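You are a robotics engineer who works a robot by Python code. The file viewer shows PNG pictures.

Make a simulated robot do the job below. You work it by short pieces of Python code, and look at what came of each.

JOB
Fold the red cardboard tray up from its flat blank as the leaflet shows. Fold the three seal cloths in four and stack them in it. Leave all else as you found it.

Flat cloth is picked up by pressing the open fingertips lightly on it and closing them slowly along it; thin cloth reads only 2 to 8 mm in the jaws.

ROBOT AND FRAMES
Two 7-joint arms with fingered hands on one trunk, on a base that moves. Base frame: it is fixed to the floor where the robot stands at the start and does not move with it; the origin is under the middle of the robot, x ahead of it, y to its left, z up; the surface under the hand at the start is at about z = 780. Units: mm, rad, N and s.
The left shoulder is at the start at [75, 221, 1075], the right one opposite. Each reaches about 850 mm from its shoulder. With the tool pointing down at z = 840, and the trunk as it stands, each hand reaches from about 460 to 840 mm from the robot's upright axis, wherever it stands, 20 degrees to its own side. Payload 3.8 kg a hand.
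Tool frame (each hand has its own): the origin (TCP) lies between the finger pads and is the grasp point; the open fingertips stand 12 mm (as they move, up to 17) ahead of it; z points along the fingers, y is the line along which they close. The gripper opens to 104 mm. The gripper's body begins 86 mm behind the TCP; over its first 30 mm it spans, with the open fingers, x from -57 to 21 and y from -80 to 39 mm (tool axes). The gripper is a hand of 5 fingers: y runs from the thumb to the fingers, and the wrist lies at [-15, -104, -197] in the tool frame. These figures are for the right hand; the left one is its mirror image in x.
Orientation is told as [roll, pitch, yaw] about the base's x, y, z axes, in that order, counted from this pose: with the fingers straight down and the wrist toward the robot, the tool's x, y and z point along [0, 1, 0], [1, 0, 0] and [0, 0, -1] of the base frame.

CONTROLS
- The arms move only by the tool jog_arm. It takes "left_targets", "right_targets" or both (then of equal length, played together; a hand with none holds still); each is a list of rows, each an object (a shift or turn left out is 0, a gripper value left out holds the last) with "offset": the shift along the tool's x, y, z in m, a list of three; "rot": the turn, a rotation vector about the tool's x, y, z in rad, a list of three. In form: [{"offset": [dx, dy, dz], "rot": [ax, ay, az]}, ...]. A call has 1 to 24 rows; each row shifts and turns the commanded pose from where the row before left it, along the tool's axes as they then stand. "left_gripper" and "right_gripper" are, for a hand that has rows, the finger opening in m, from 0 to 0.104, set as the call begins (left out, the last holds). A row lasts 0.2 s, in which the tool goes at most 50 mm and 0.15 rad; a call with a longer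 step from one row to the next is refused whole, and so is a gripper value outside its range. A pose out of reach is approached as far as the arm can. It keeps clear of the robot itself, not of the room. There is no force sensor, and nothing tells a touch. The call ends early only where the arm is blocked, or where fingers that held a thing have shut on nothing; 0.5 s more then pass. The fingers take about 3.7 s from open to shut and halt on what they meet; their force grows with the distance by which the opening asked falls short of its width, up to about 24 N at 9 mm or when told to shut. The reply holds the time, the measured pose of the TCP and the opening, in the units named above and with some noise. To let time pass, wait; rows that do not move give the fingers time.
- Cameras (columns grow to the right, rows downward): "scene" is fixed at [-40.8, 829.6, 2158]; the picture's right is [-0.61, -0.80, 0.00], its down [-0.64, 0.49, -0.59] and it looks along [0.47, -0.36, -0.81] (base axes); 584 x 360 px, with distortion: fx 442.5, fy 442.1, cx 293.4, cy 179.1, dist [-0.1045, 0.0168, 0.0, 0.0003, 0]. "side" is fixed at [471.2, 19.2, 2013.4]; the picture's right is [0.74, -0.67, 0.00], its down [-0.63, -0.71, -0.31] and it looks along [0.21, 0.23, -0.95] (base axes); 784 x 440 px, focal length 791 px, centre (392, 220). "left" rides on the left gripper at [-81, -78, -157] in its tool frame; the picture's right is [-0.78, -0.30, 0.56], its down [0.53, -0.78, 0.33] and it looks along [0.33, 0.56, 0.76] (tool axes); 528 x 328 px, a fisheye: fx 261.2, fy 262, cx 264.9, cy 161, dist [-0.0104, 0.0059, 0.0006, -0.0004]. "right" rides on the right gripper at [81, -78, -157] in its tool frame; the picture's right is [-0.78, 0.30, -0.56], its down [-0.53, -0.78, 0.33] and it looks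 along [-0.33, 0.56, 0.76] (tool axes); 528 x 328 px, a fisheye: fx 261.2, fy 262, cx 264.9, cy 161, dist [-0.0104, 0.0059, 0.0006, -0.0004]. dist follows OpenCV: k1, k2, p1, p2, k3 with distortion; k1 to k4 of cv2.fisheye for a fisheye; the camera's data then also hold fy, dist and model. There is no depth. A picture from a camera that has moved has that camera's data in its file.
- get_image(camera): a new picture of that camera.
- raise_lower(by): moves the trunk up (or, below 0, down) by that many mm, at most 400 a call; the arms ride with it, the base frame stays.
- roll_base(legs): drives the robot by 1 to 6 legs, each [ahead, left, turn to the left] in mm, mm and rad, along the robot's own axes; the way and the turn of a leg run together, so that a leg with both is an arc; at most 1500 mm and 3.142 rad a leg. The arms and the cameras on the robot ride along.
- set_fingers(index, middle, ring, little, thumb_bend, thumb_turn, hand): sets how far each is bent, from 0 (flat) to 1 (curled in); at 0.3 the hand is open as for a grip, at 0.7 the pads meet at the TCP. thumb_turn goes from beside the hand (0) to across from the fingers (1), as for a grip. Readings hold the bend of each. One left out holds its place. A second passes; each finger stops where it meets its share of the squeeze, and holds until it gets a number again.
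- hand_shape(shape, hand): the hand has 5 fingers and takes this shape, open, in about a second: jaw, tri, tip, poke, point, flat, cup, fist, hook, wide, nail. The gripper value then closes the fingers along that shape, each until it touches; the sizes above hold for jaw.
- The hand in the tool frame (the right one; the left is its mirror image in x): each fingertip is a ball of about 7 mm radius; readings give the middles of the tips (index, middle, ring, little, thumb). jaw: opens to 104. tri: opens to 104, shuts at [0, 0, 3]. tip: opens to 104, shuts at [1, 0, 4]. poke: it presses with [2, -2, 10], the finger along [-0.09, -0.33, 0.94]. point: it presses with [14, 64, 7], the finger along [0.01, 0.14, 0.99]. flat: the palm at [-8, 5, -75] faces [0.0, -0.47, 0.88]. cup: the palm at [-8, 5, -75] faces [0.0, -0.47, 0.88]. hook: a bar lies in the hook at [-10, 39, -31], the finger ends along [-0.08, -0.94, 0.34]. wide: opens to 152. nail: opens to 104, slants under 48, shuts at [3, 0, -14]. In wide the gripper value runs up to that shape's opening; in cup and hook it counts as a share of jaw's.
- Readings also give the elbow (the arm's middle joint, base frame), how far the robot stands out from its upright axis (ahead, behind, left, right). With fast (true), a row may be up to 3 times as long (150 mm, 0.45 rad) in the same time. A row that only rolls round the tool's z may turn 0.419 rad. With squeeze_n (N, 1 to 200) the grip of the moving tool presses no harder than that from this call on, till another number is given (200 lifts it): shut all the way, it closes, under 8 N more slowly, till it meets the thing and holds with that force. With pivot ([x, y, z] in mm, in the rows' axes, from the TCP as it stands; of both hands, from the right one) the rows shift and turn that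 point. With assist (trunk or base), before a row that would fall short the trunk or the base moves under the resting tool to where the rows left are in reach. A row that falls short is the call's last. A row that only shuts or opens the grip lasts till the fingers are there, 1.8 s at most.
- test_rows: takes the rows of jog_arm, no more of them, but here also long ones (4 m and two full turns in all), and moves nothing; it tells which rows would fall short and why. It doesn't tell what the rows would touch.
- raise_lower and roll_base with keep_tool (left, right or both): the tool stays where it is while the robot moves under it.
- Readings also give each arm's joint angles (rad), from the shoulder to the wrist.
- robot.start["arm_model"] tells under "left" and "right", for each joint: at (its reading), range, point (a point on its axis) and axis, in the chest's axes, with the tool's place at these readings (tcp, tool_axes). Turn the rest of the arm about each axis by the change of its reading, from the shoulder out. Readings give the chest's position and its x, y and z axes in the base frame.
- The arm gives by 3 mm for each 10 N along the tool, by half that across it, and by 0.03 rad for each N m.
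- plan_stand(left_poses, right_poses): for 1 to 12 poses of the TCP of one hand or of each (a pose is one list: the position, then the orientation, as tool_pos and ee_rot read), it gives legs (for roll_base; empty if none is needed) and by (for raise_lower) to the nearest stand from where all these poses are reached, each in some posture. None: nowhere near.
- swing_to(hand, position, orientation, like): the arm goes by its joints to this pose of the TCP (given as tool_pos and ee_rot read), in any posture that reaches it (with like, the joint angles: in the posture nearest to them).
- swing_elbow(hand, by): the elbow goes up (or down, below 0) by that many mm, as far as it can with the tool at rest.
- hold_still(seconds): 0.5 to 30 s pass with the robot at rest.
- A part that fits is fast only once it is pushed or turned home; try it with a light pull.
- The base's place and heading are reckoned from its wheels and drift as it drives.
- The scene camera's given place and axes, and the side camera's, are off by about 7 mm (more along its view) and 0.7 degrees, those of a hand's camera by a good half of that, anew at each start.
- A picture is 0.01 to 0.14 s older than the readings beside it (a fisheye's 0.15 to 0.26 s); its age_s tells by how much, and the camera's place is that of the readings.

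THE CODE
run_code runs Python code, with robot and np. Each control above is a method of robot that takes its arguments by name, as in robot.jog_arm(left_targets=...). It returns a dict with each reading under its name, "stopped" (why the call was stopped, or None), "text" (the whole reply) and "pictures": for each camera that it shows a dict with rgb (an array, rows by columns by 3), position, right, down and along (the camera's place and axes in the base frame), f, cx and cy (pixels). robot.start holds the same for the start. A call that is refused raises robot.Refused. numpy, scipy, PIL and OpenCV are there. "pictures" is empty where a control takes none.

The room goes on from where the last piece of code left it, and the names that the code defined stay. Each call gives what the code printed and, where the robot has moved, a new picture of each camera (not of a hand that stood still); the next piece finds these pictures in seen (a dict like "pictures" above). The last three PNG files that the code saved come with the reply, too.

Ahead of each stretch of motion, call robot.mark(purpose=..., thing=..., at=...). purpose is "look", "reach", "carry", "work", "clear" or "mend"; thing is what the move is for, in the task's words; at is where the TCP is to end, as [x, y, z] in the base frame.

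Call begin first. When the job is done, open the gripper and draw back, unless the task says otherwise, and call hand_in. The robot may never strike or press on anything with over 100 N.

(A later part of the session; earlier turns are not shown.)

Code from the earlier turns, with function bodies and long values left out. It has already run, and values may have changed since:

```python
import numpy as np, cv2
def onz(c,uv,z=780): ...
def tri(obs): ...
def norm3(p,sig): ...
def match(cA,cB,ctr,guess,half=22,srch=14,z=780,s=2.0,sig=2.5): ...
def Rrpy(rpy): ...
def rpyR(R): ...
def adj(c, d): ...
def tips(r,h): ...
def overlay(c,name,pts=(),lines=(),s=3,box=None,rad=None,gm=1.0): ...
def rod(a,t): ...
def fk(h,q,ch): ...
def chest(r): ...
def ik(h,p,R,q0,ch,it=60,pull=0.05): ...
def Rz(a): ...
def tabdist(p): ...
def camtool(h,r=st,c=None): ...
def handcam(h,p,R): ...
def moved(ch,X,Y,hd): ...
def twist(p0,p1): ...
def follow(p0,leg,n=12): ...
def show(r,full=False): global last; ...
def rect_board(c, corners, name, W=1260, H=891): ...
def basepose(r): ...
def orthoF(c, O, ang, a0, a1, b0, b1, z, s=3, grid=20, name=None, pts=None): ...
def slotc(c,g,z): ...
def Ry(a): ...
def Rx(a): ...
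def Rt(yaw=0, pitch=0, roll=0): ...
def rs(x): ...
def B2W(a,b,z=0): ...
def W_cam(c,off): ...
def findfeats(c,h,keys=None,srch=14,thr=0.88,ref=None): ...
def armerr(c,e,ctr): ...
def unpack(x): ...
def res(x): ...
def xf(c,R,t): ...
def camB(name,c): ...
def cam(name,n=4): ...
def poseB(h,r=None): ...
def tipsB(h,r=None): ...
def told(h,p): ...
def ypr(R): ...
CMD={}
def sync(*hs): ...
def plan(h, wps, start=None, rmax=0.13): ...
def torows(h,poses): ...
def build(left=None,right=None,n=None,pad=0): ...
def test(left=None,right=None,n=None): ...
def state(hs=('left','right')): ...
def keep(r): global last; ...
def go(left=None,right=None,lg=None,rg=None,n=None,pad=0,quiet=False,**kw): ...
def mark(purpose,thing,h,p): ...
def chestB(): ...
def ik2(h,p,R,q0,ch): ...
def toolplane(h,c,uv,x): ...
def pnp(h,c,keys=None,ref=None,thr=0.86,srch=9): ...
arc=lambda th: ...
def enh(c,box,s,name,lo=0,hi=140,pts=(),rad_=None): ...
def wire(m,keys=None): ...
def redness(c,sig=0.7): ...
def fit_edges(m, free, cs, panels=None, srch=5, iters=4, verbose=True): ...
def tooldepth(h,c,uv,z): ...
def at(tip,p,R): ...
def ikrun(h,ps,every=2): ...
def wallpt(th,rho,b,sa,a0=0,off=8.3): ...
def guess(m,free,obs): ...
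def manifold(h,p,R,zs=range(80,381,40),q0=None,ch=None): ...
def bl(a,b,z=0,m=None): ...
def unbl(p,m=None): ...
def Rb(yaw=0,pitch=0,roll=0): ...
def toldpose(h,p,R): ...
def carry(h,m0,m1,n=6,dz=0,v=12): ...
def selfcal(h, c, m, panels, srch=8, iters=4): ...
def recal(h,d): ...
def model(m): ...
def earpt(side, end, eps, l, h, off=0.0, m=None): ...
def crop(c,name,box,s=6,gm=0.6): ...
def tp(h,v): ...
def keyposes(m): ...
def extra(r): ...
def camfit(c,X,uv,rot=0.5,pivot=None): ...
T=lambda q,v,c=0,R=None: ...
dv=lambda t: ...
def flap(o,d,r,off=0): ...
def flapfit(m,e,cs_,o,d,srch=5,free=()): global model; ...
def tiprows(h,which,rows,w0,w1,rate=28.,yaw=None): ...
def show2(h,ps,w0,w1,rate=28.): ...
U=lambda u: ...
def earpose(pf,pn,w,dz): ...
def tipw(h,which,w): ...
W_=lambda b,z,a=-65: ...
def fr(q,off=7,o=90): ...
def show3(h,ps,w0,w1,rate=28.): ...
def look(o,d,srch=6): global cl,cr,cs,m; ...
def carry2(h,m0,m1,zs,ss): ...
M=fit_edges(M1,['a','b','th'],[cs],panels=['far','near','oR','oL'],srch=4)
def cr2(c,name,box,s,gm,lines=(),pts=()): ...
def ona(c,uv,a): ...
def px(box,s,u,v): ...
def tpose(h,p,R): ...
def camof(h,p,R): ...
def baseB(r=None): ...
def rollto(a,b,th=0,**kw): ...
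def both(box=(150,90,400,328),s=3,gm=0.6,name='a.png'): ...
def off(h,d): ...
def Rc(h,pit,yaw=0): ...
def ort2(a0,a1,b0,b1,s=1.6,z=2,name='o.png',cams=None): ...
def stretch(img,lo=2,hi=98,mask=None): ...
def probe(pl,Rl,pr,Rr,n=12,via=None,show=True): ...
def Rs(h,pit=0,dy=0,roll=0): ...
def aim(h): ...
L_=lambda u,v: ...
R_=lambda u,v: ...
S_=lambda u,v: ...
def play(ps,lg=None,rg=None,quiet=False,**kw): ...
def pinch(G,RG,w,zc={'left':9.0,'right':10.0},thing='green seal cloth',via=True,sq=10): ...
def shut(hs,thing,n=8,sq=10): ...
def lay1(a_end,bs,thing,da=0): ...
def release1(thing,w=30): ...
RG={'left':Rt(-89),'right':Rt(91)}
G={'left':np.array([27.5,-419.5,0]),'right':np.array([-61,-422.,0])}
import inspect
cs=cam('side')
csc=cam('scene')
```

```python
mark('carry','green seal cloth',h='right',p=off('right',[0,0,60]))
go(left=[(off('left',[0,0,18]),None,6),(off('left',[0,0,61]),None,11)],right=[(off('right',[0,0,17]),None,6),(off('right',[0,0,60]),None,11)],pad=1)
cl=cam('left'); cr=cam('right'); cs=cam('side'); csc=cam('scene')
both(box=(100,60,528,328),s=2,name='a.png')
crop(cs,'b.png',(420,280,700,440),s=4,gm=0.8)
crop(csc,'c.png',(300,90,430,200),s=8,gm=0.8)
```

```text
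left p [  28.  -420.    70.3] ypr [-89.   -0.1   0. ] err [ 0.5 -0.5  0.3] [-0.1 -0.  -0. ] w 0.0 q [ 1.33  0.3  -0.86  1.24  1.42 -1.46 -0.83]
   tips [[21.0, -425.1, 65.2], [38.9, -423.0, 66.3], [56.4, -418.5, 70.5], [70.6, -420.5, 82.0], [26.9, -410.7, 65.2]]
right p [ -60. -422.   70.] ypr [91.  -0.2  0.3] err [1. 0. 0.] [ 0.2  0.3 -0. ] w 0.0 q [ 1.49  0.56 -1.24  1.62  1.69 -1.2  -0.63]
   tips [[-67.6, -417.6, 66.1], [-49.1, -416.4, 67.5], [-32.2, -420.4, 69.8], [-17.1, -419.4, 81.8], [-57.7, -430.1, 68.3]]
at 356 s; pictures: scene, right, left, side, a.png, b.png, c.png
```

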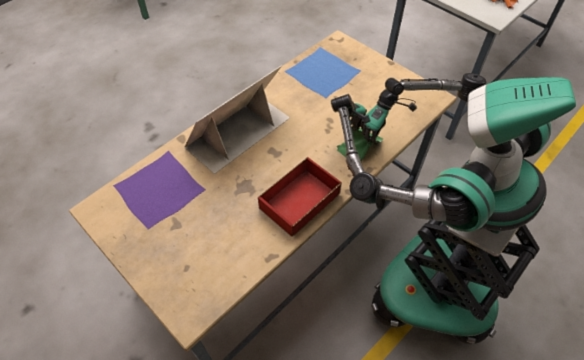

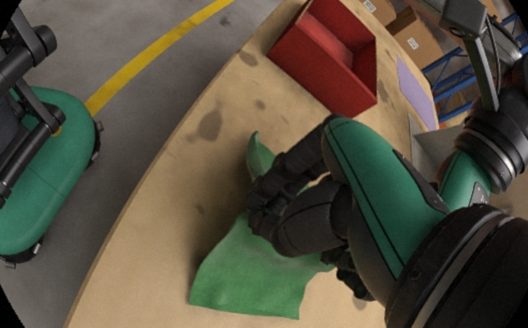

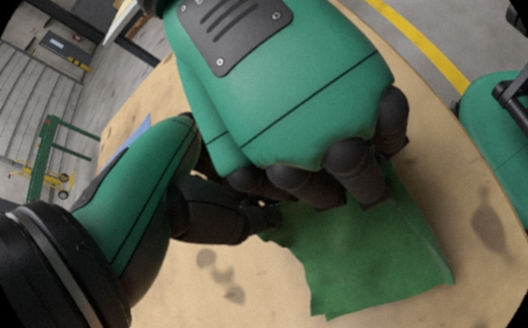

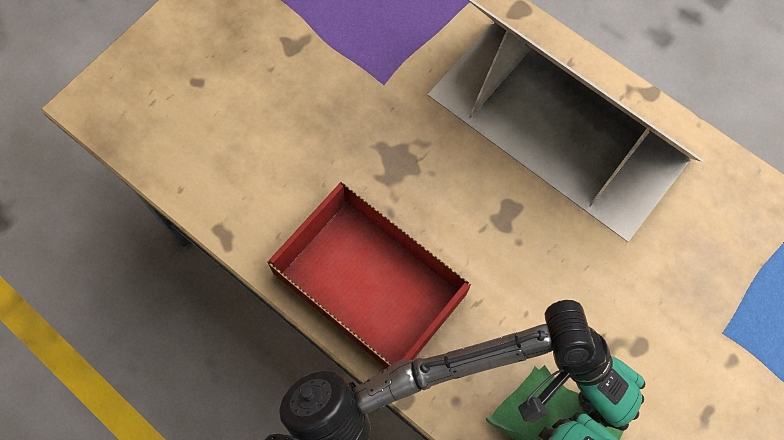

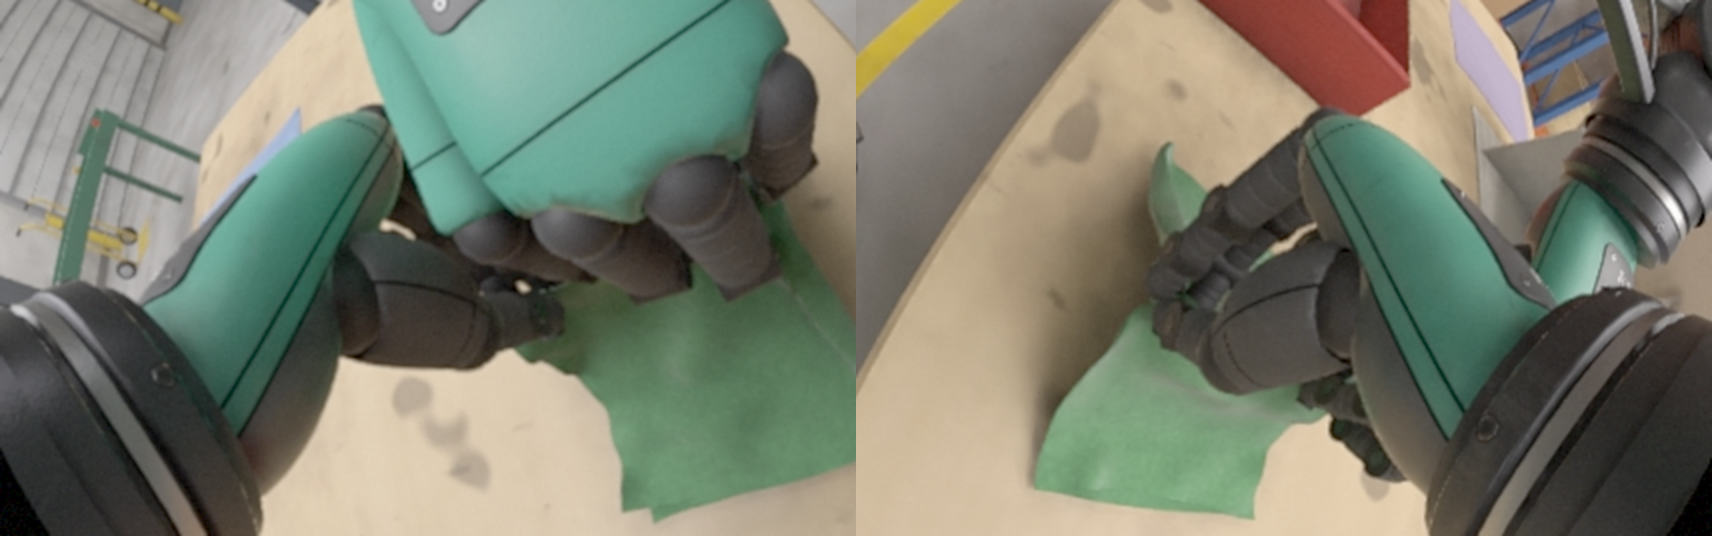

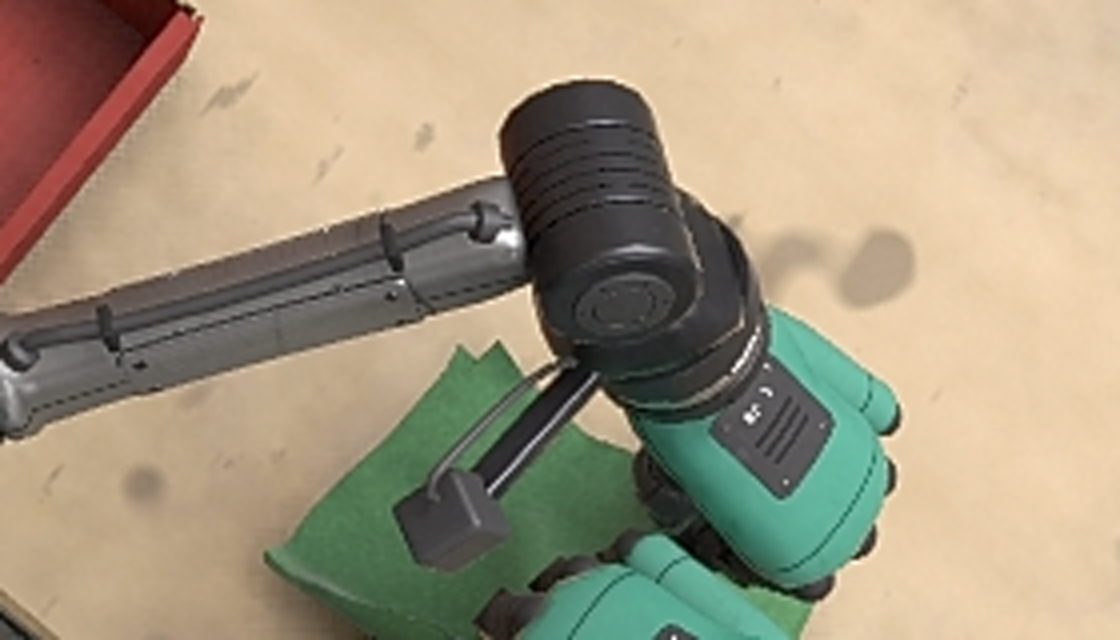

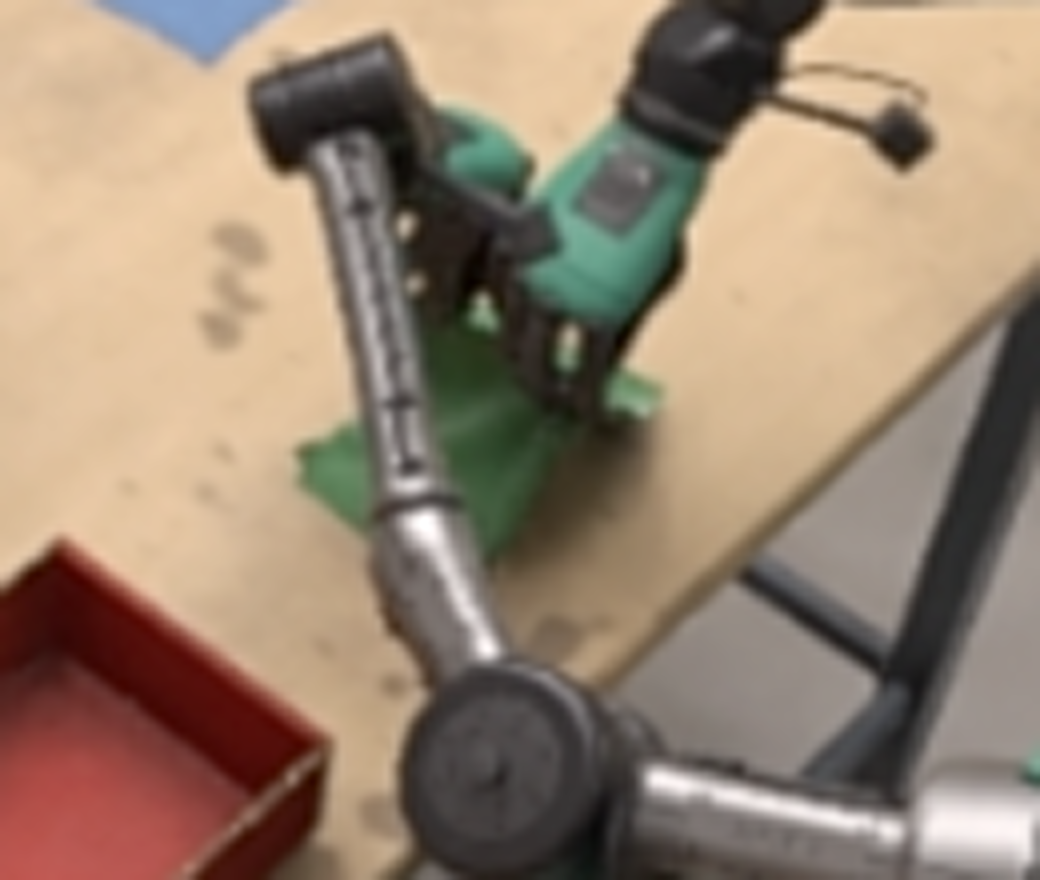

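```python
zt=228
wl=[(np.array([17,-400,150.]),None,14,20),(np.array([7.0,-365,zt+.5]),None,16)]
wr=[(np.array([-71.5,-402.5,150.]),None,14,20),(np.array([-81.5,-367.5,zt]),None,16)]
print(CMD['left'][0],CMD['right'][0])
test(left=wl,right=wr)
```

```text
[  27.5 -419.5   70. ] [ -61. -422.   70.]
12 rows: every row is in reach
left fingertips at the last pose, as now bent (base frame): [[752.0, -78.0, 1002.0], [770.0, -73.0, 1003.0], [786.0, -66.0, 1007.0], [801.0, -66.0, 1019.0], [756.0, -64.0, 1002.0]]
right fingertips at the last pose, as now bent (base frame): [[671.0, -80.0, 1006.0], [689.0, -75.0, 1007.0], [706.0, -76.0, 1010.0], [721.0, -72.0, 1022.0], [682.0, -90.0, 1008.0]]
at 356 s; pictures: scene, side
```

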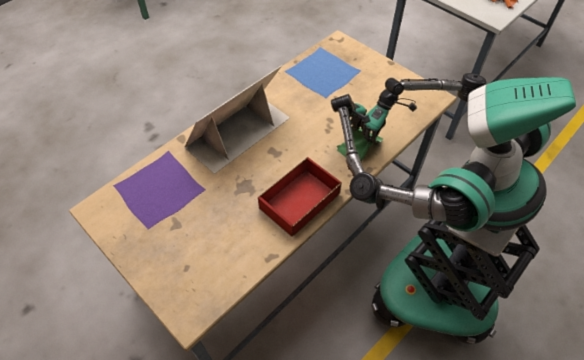

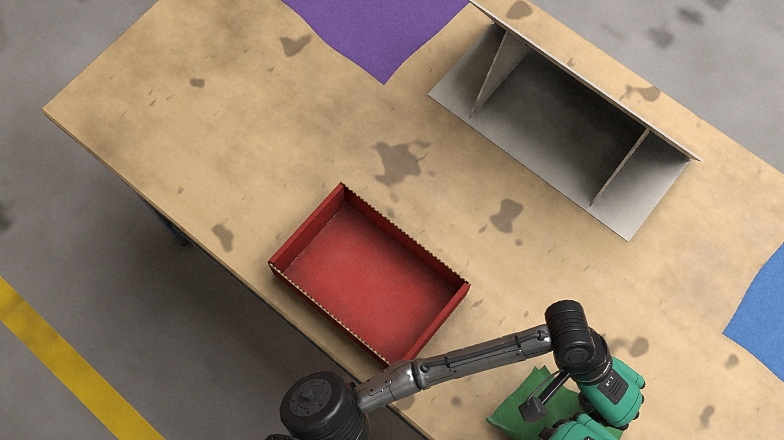

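```python
wl=[(np.array([26,-419.5,140.]),None,14,20),(np.array([7.5,-419.5,zt]),None,16)]
wr=[(np.array([-62.5,-422,140.]),None,14,20),(np.array([-81,-422,zt]),None,16)]
mark('carry','green seal cloth',h='right',p=wr[-1][0])
go(left=wl,right=wr,pad=2)
cl=cam('left'); cr=cam('right'); cs=cam('side'); csc=cam('scene')
both(box=(100,60,528,328),s=2,name='a.png')
crop(cs,'b.png',(420,280,700,440),s=4,gm=0.8)
crop(csc,'c.png',(300,70,430,200),s=7,gm=0.8)
```

```text
left p [   7.7 -419.2  228.1] ypr [-89.1   0.1   0. ] err [0.2 0.3 0.1] [ 0.1  0.  -0.1] w 0.0 q [ 1.58  0.28 -0.78  1.27  1.52 -1.68 -0.64]
   tips [[0.7, -424.3, 223.0], [18.6, -422.2, 224.1], [36.1, -417.8, 228.3], [50.3, -419.9, 239.8], [6.7, -409.9, 223.0]]
right p [ -80.4 -422.4  227.5] ypr [91.  -0.3  0.3] err [ 0.6 -0.4 -0.5] [ 0.3  0.3 -0. ] w 0.0 q [ 1.75  0.53 -1.12  1.63  1.85 -1.42 -0.46]
   tips [[-88.0, -418.0, 223.6], [-69.5, -416.8, 225.0], [-53.2, -421.9, 227.7], [-37.5, -419.8, 239.3], [-78.1, -430.5, 225.8]]
at 360 s; pictures: scene, right, left, side, a.png, b.png, c.png
```

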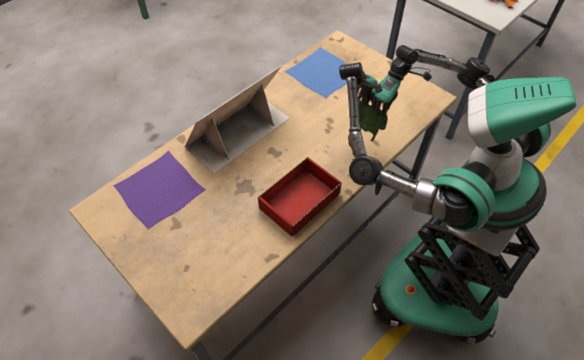

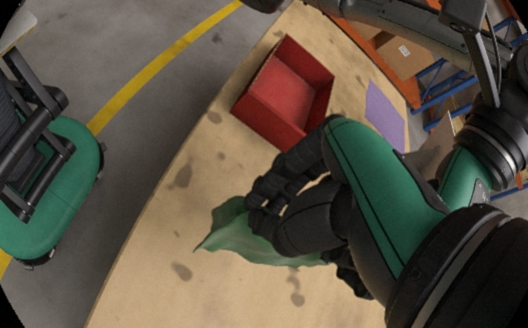

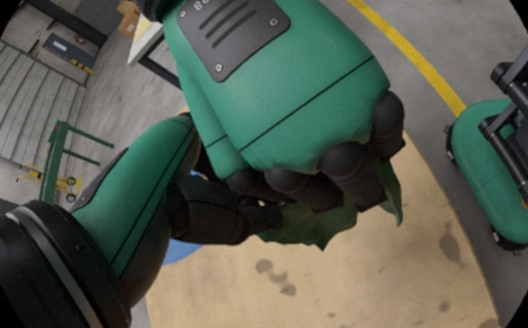

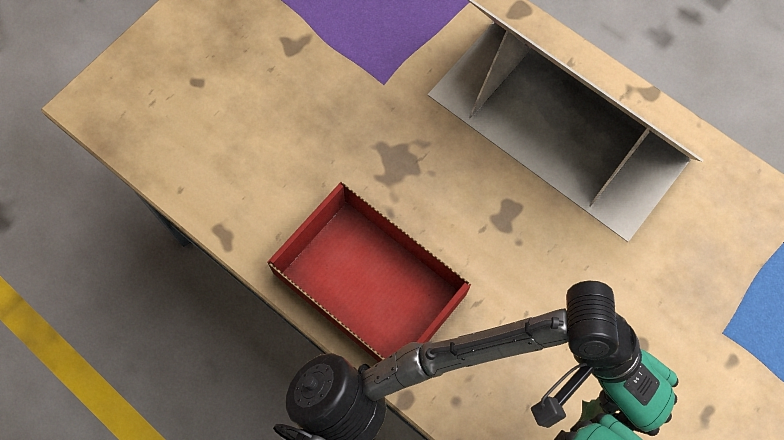

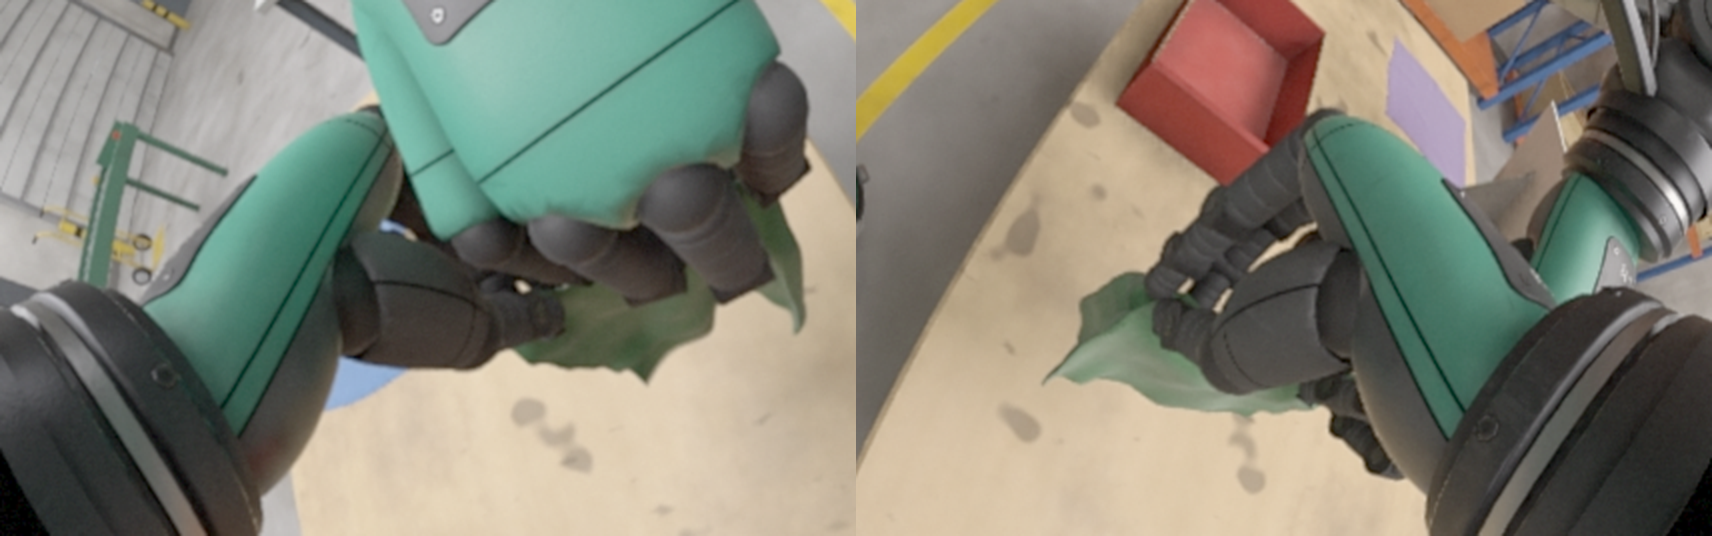

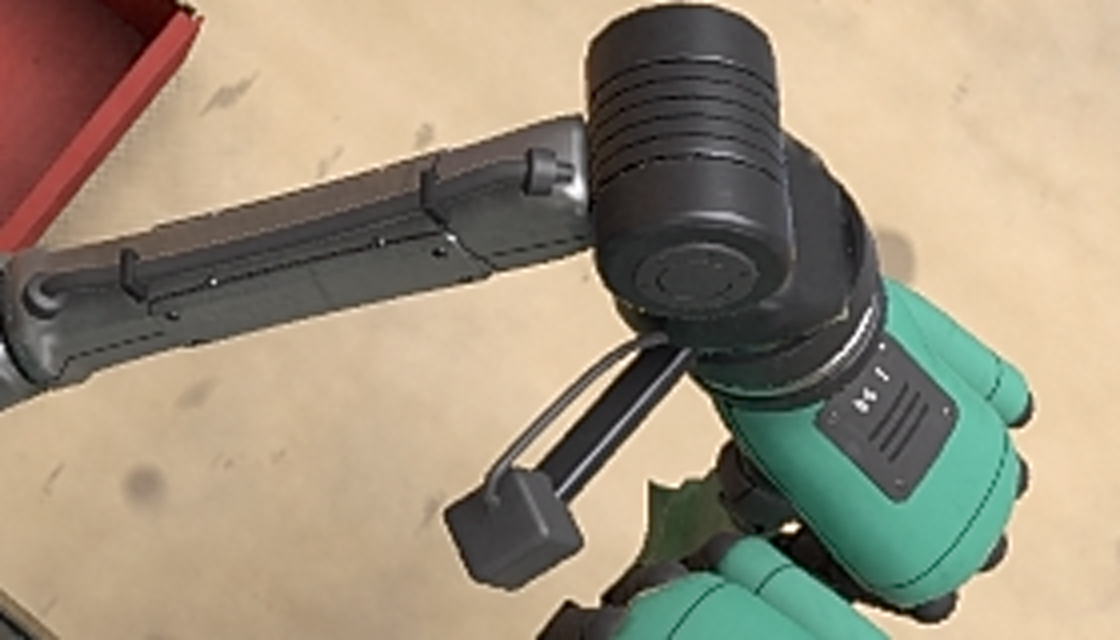

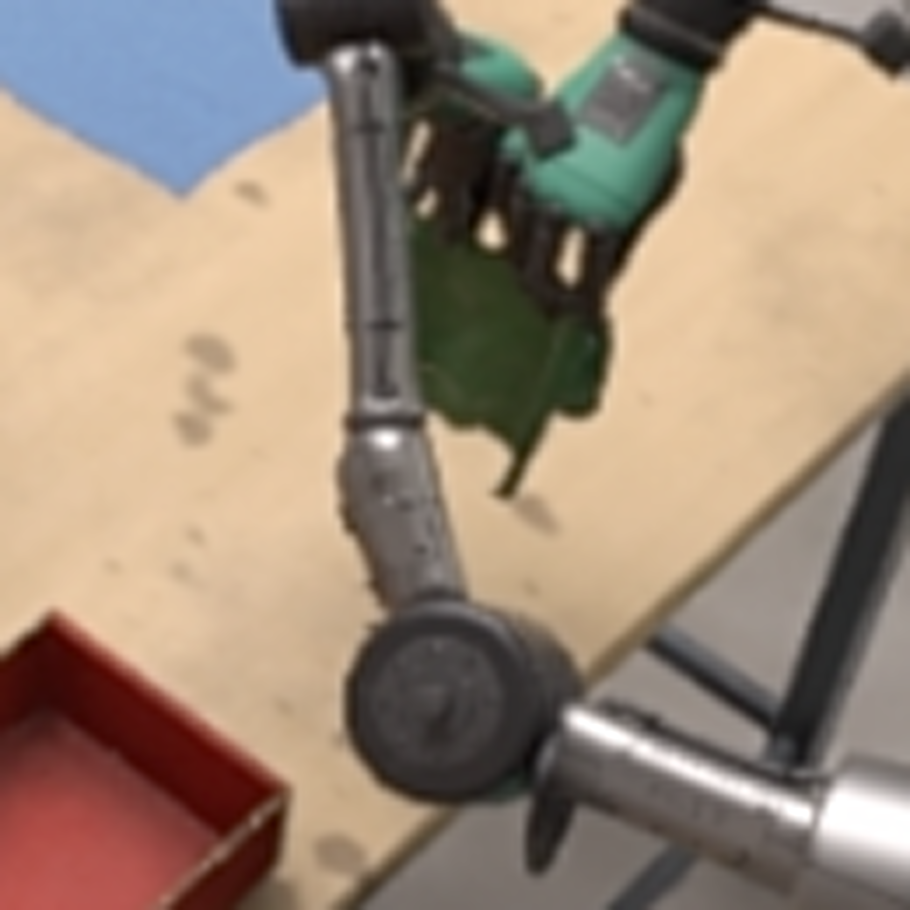

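```python
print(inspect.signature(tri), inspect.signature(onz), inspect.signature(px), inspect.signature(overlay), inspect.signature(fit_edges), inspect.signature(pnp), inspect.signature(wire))
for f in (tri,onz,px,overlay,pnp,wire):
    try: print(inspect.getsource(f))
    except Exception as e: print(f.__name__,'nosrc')
crop(cl,'a.png',(220,130,440,290),s=5,gm=0.6)
crop(cr,'b.png',(170,160,390,300),s=5,gm=0.6)
```

```text
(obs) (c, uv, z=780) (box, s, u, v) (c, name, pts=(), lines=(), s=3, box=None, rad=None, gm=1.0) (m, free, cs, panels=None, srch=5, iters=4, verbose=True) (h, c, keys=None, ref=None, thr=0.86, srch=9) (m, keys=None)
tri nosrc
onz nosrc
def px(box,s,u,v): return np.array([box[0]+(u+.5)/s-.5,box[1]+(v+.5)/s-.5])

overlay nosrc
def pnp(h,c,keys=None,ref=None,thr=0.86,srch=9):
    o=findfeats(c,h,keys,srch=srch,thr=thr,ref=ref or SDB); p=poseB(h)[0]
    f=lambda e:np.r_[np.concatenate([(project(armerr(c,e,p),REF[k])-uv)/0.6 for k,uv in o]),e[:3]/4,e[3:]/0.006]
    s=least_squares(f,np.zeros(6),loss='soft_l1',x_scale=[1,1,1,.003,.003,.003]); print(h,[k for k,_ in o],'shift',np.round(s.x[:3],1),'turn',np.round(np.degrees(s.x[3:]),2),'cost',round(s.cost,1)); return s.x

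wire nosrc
at 360 s; pictures: a.png, b.png
```

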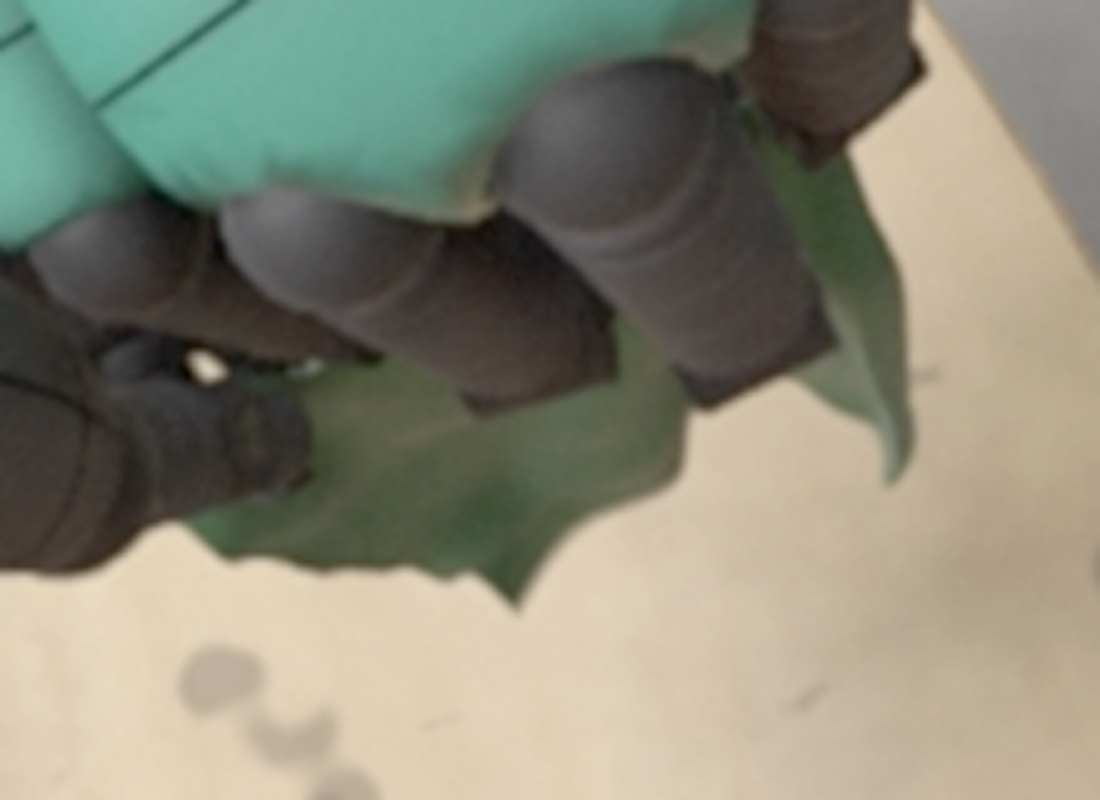

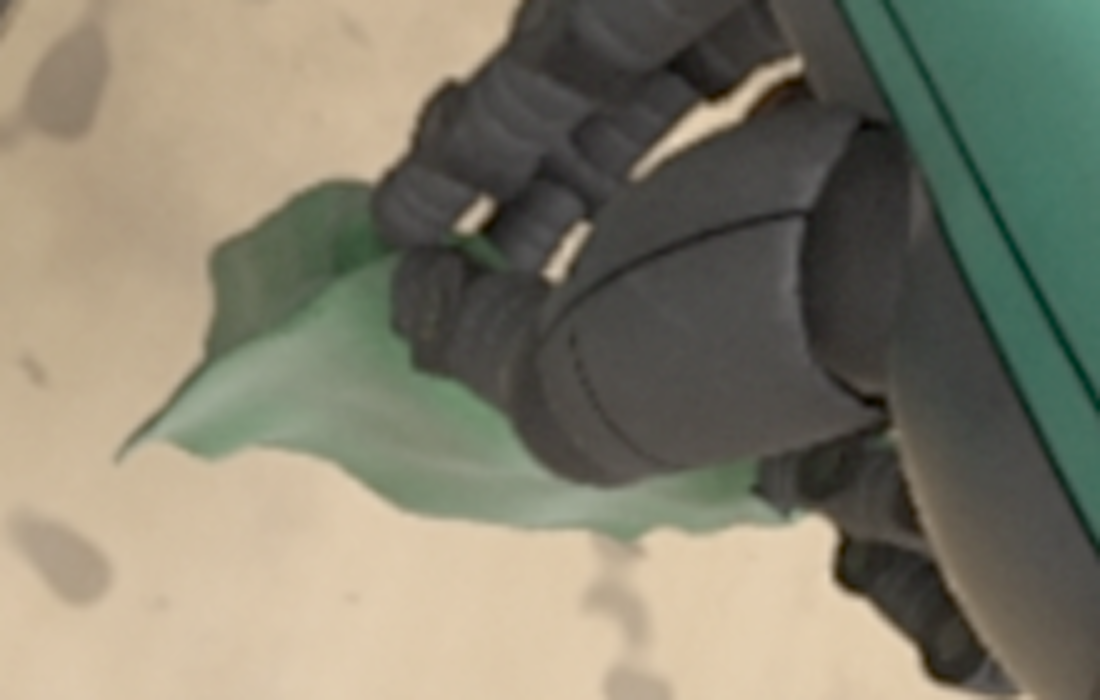

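```python
print(tri([(cl,px((220,130,440,290),5,890,485)),(csc,px((300,70,430,200),7,503,495))]))
print(tri([(cr,px((170,160,390,300),5,118,461)),(csc,px((300,70,430,200),7,585,415))]))
print(tri([(cl,px((220,130,440,290),5,518,610)),(cs,px((420,280,700,440),4,651,481))]))
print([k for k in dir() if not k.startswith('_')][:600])
```

```text
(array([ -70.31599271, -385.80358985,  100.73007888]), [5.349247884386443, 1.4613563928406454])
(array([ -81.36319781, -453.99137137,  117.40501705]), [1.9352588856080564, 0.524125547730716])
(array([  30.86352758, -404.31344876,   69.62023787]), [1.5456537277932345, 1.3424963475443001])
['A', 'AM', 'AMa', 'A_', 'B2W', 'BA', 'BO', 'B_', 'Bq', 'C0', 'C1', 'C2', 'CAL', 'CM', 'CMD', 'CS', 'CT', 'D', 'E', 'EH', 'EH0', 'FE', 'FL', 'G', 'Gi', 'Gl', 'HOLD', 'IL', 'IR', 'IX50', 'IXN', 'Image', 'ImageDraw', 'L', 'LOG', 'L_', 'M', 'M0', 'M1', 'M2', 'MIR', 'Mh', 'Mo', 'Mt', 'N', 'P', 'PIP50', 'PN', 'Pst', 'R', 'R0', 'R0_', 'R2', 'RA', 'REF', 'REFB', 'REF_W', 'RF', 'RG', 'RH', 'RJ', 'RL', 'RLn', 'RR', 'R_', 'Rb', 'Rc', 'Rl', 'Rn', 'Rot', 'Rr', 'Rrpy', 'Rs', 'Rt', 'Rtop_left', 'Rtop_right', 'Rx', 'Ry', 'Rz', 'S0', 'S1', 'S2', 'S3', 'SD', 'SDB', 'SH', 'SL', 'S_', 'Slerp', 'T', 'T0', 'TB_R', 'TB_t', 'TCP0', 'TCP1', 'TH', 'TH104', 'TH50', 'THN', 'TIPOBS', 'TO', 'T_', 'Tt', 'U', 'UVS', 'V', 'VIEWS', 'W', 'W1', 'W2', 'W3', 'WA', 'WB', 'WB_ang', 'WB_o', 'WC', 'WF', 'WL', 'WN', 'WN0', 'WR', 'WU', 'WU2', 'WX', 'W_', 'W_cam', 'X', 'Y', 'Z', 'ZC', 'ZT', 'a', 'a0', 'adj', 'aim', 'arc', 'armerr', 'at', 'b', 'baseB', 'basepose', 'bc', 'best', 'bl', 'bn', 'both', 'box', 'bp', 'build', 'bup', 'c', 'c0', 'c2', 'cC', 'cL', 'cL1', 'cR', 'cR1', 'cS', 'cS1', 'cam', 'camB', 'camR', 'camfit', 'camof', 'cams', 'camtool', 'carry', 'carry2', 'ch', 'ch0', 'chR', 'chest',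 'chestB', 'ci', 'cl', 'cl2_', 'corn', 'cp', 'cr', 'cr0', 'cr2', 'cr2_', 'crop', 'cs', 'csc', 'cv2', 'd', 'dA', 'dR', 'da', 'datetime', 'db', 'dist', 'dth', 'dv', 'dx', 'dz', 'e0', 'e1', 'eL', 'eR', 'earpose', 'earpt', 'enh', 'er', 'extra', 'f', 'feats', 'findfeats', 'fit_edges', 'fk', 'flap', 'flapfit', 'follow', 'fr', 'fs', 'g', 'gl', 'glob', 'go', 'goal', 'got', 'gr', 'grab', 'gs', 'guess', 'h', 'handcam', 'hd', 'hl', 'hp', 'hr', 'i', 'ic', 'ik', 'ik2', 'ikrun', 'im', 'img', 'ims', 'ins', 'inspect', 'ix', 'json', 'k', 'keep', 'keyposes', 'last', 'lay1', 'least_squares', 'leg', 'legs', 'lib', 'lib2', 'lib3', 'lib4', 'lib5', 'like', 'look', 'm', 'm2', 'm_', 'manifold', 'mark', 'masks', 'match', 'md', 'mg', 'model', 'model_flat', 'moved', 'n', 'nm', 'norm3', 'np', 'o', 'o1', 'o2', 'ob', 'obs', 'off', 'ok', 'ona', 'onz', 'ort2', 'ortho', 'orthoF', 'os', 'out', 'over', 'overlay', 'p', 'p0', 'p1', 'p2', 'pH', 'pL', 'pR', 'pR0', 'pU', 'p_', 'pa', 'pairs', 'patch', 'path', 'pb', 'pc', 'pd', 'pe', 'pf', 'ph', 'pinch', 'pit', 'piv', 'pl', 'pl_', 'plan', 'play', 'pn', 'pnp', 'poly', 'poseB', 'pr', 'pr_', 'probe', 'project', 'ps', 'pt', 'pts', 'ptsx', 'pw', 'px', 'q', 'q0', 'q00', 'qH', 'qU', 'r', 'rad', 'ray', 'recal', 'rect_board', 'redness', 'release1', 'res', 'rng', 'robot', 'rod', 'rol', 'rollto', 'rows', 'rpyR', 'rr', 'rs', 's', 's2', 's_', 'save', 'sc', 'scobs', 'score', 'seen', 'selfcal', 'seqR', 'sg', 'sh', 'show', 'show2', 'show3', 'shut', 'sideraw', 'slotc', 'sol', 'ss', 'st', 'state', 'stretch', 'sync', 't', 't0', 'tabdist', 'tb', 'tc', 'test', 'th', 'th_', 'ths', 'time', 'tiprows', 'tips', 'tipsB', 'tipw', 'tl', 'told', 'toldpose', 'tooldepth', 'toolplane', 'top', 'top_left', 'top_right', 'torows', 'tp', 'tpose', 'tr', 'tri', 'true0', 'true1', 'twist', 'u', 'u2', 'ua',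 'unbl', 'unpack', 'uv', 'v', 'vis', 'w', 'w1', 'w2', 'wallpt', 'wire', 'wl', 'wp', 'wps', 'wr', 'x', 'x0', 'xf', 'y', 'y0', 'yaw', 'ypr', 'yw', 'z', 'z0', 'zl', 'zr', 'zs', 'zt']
at 360 s; pictures: none, as the robot has not moved
```

```python
def lay2(b_end,aN=-81,aF=7.5,sg=1,zf=0,db=0,dbl=2.5):
    # sg=+1: lay moving toward +b
    pts=[(-131,140,0,14,10),(-98,126,0,12,15),(-58,110,2,12,20),(-26,80,6,11,20),(-6,50,10,9,10),(0,34,12,7,0)]
    wp={'left':[],'right':[]}
    for d,z,p,v,c in pts:
        b=b_end+sg*d+db
        wp['left'].append((np.array([aF,b+dbl,z+zf]),Rt(-89,-p*sg,0),v,c) if c else (np.array([aF,b+dbl,z+zf]),Rt(-89,-p*sg,0),v))
        wp['right'].append((np.array([aN,b,z+zf]),Rt(91,p*sg,0),v,c) if c else (np.array([aN,b,z+zf]),Rt(91,p*sg,0),v))
    return wp
wp=lay2(-2,db=-311)
test(**wp)
# hand clearance: wrist/body positions at the end
for h in wp:
    p,R=wp[h][-1][:2]; m=1 if h=='right' else -1
    print(h,[np.round(p+R@np.array(v)+[0,311,0],0) for v in ([m*-15,-104,-197],[0,50,-45],[0,-45,-45])])
```

```text
24 rows: every row is in reach
left fingertips at the last pose, as now bent (base frame): [[743.0, -26.0, 809.0], [760.0, -20.0, 809.0], [776.0, -12.0, 812.0], [791.0, -10.0, 825.0], [746.0, -11.0, 806.0]]
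right fingertips at the last pose, as now bent (base frame): [[661.0, -26.0, 811.0], [679.0, -22.0, 812.0], [696.0, -23.0, 816.0], [710.0, -15.0, 827.0], [672.0, -36.0, 816.0]]
left [array([ 20., 143., 205.]), array([  8., -39.,  88.]), array([ 7., 54., 69.])]
right [array([-65., -62., 248.]), array([-82.,  56.,  68.]), array([-80., -37.,  87.])]
at 360 s; pictures: scene, side
```

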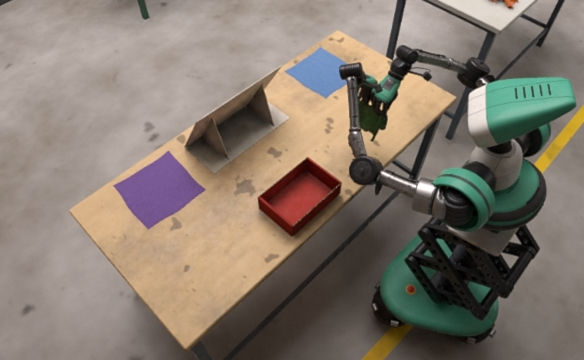

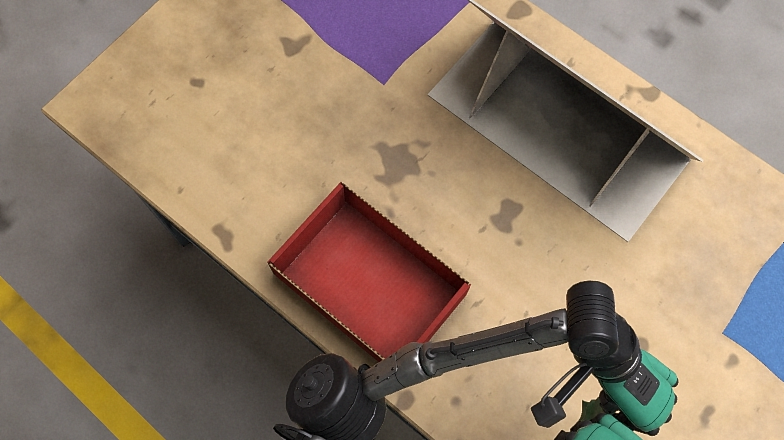

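```python
mark('carry','green seal cloth',h='right',p=off('right',[0,311,0]))
rollto(-564.4,-118.7,0)
state()
cl=cam('left'); cr=cam('right'); cs=cam('side'); csc=cam('scene')
W=wire(M)
print(type(W), len(W))
for c,n in ((cl,'a.png'),(cr,'b.png')):
    overlay(c,n,lines=W,s=2,gm=0.7)
crop(cs,'c.png',(230,130,520,400),s=3,gm=0.8)
```

```text
leg [-9.90000e-02  3.11049e+02  0.00000e+00] now [-5.68182e+02 -1.24728e+02  9.00000e-03] None []
left p [   5.9 -113.3  228.1] ypr [-88.8   0.    0. ] err [0. 0. 0.] [0. 0. 0.] w 0.0 q [ 1.58  0.28 -0.78  1.26  1.52 -1.68 -0.64]
   tips [[-1.1, -118.5, 223.0], [16.8, -116.3, 224.1], [34.3, -111.7, 228.3], [48.5, -113.7, 239.8], [4.8, -104.0, 223.0]]
right p [ -82.2 -116.9  227.6] ypr [91.2 -0.3  0.3] err [0. 0. 0.] [0. 0. 0.] w 0.0 q [ 1.74  0.53 -1.12  1.63  1.85 -1.42 -0.47]
   tips [[-89.8, -112.5, 223.7], [-71.3, -111.2, 225.1], [-55.0, -116.3, 227.8], [-39.3, -114.1, 239.4], [-79.8, -125.0, 225.9]]
<class 'list'> 15
at 365 s; pictures: scene, right, left, side, a.png, b.png, c.png
```

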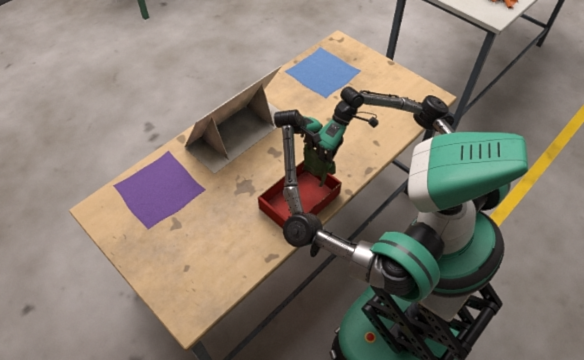

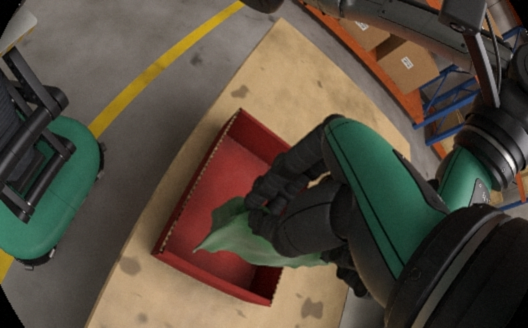

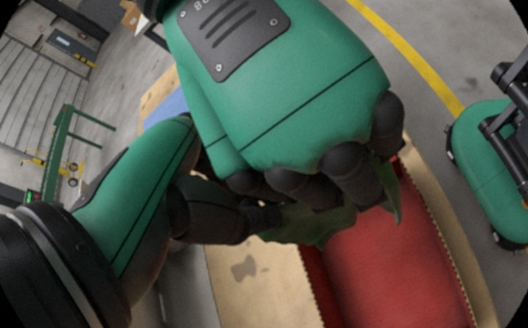

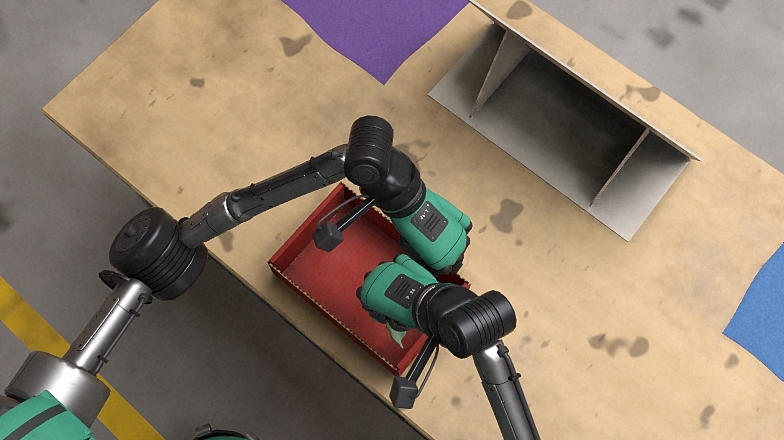

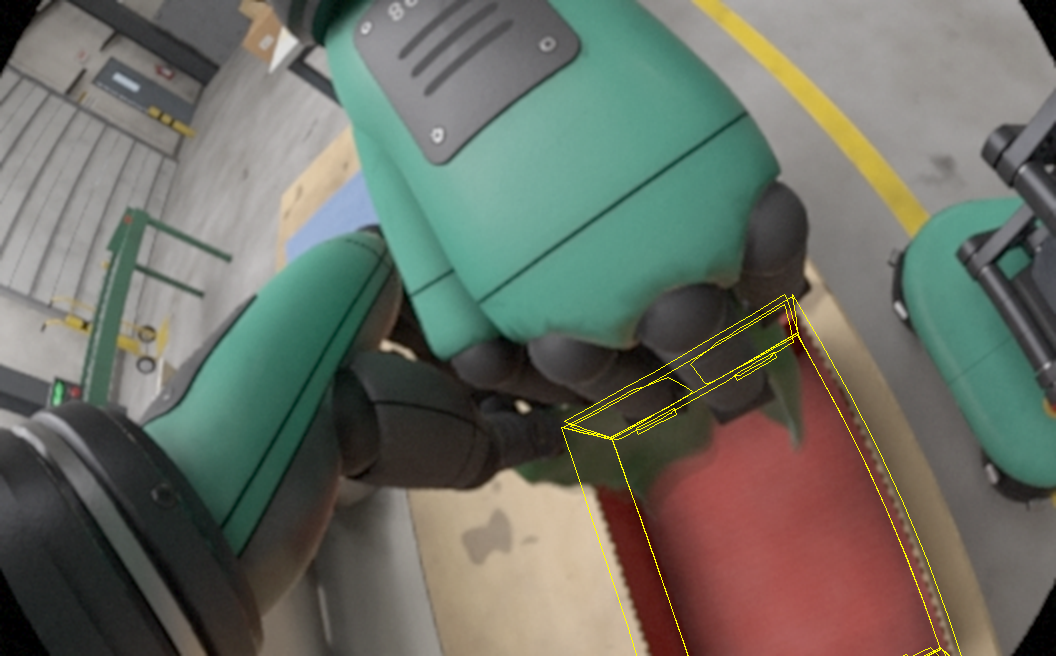

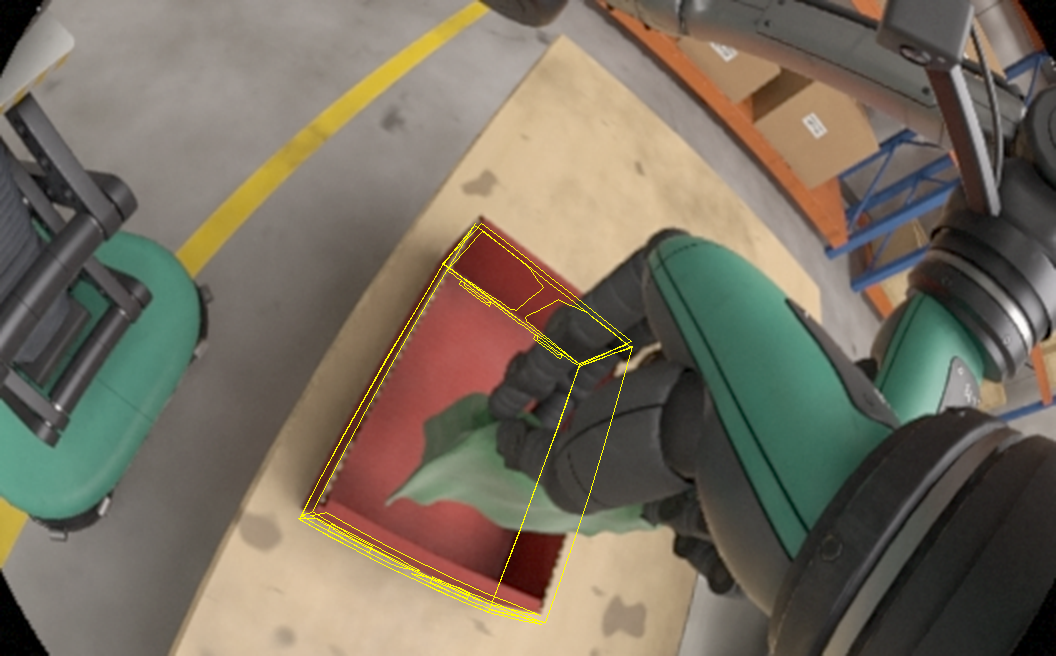

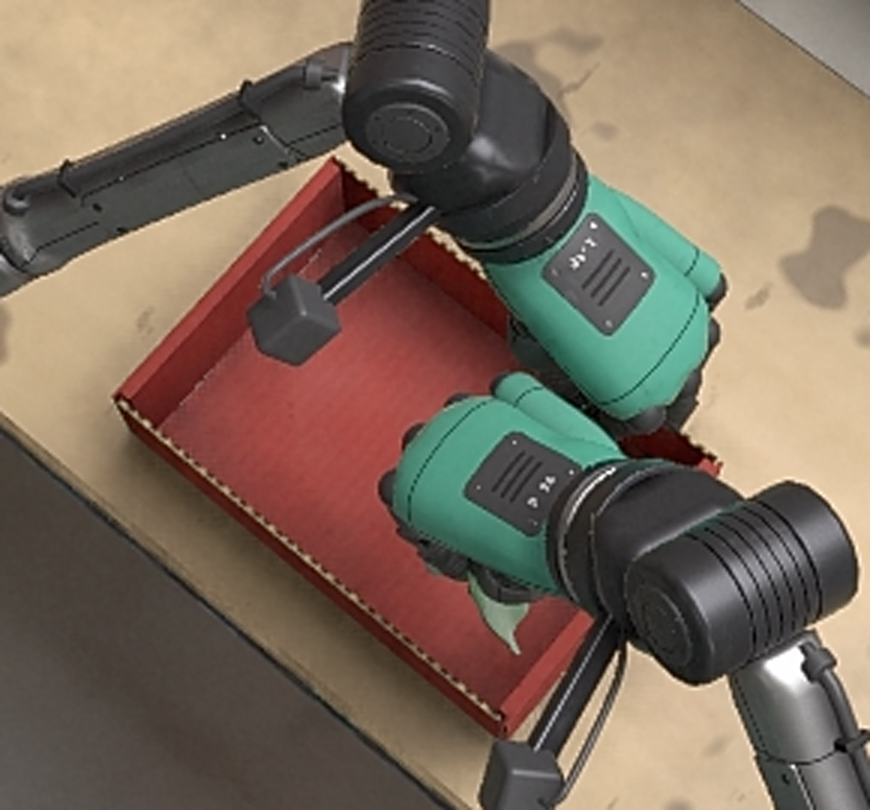

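```python
ort2(-160,120,-220,130,s=2.0,z=76,name='a.png',cams=(cl,cr,cs))
M9=dict(M); M9['far']=90; M9['near']=90
for c,n in ((cl,'b.png'),(cr,'c.png')):
    overlay(c,n,lines=wire(M9),s=4,gm=0.7,box=(280,140,500,328) if c is cl else (140,90,340,328))
```

```text
at 365 s; pictures: _o.png, b.png, c.png
```

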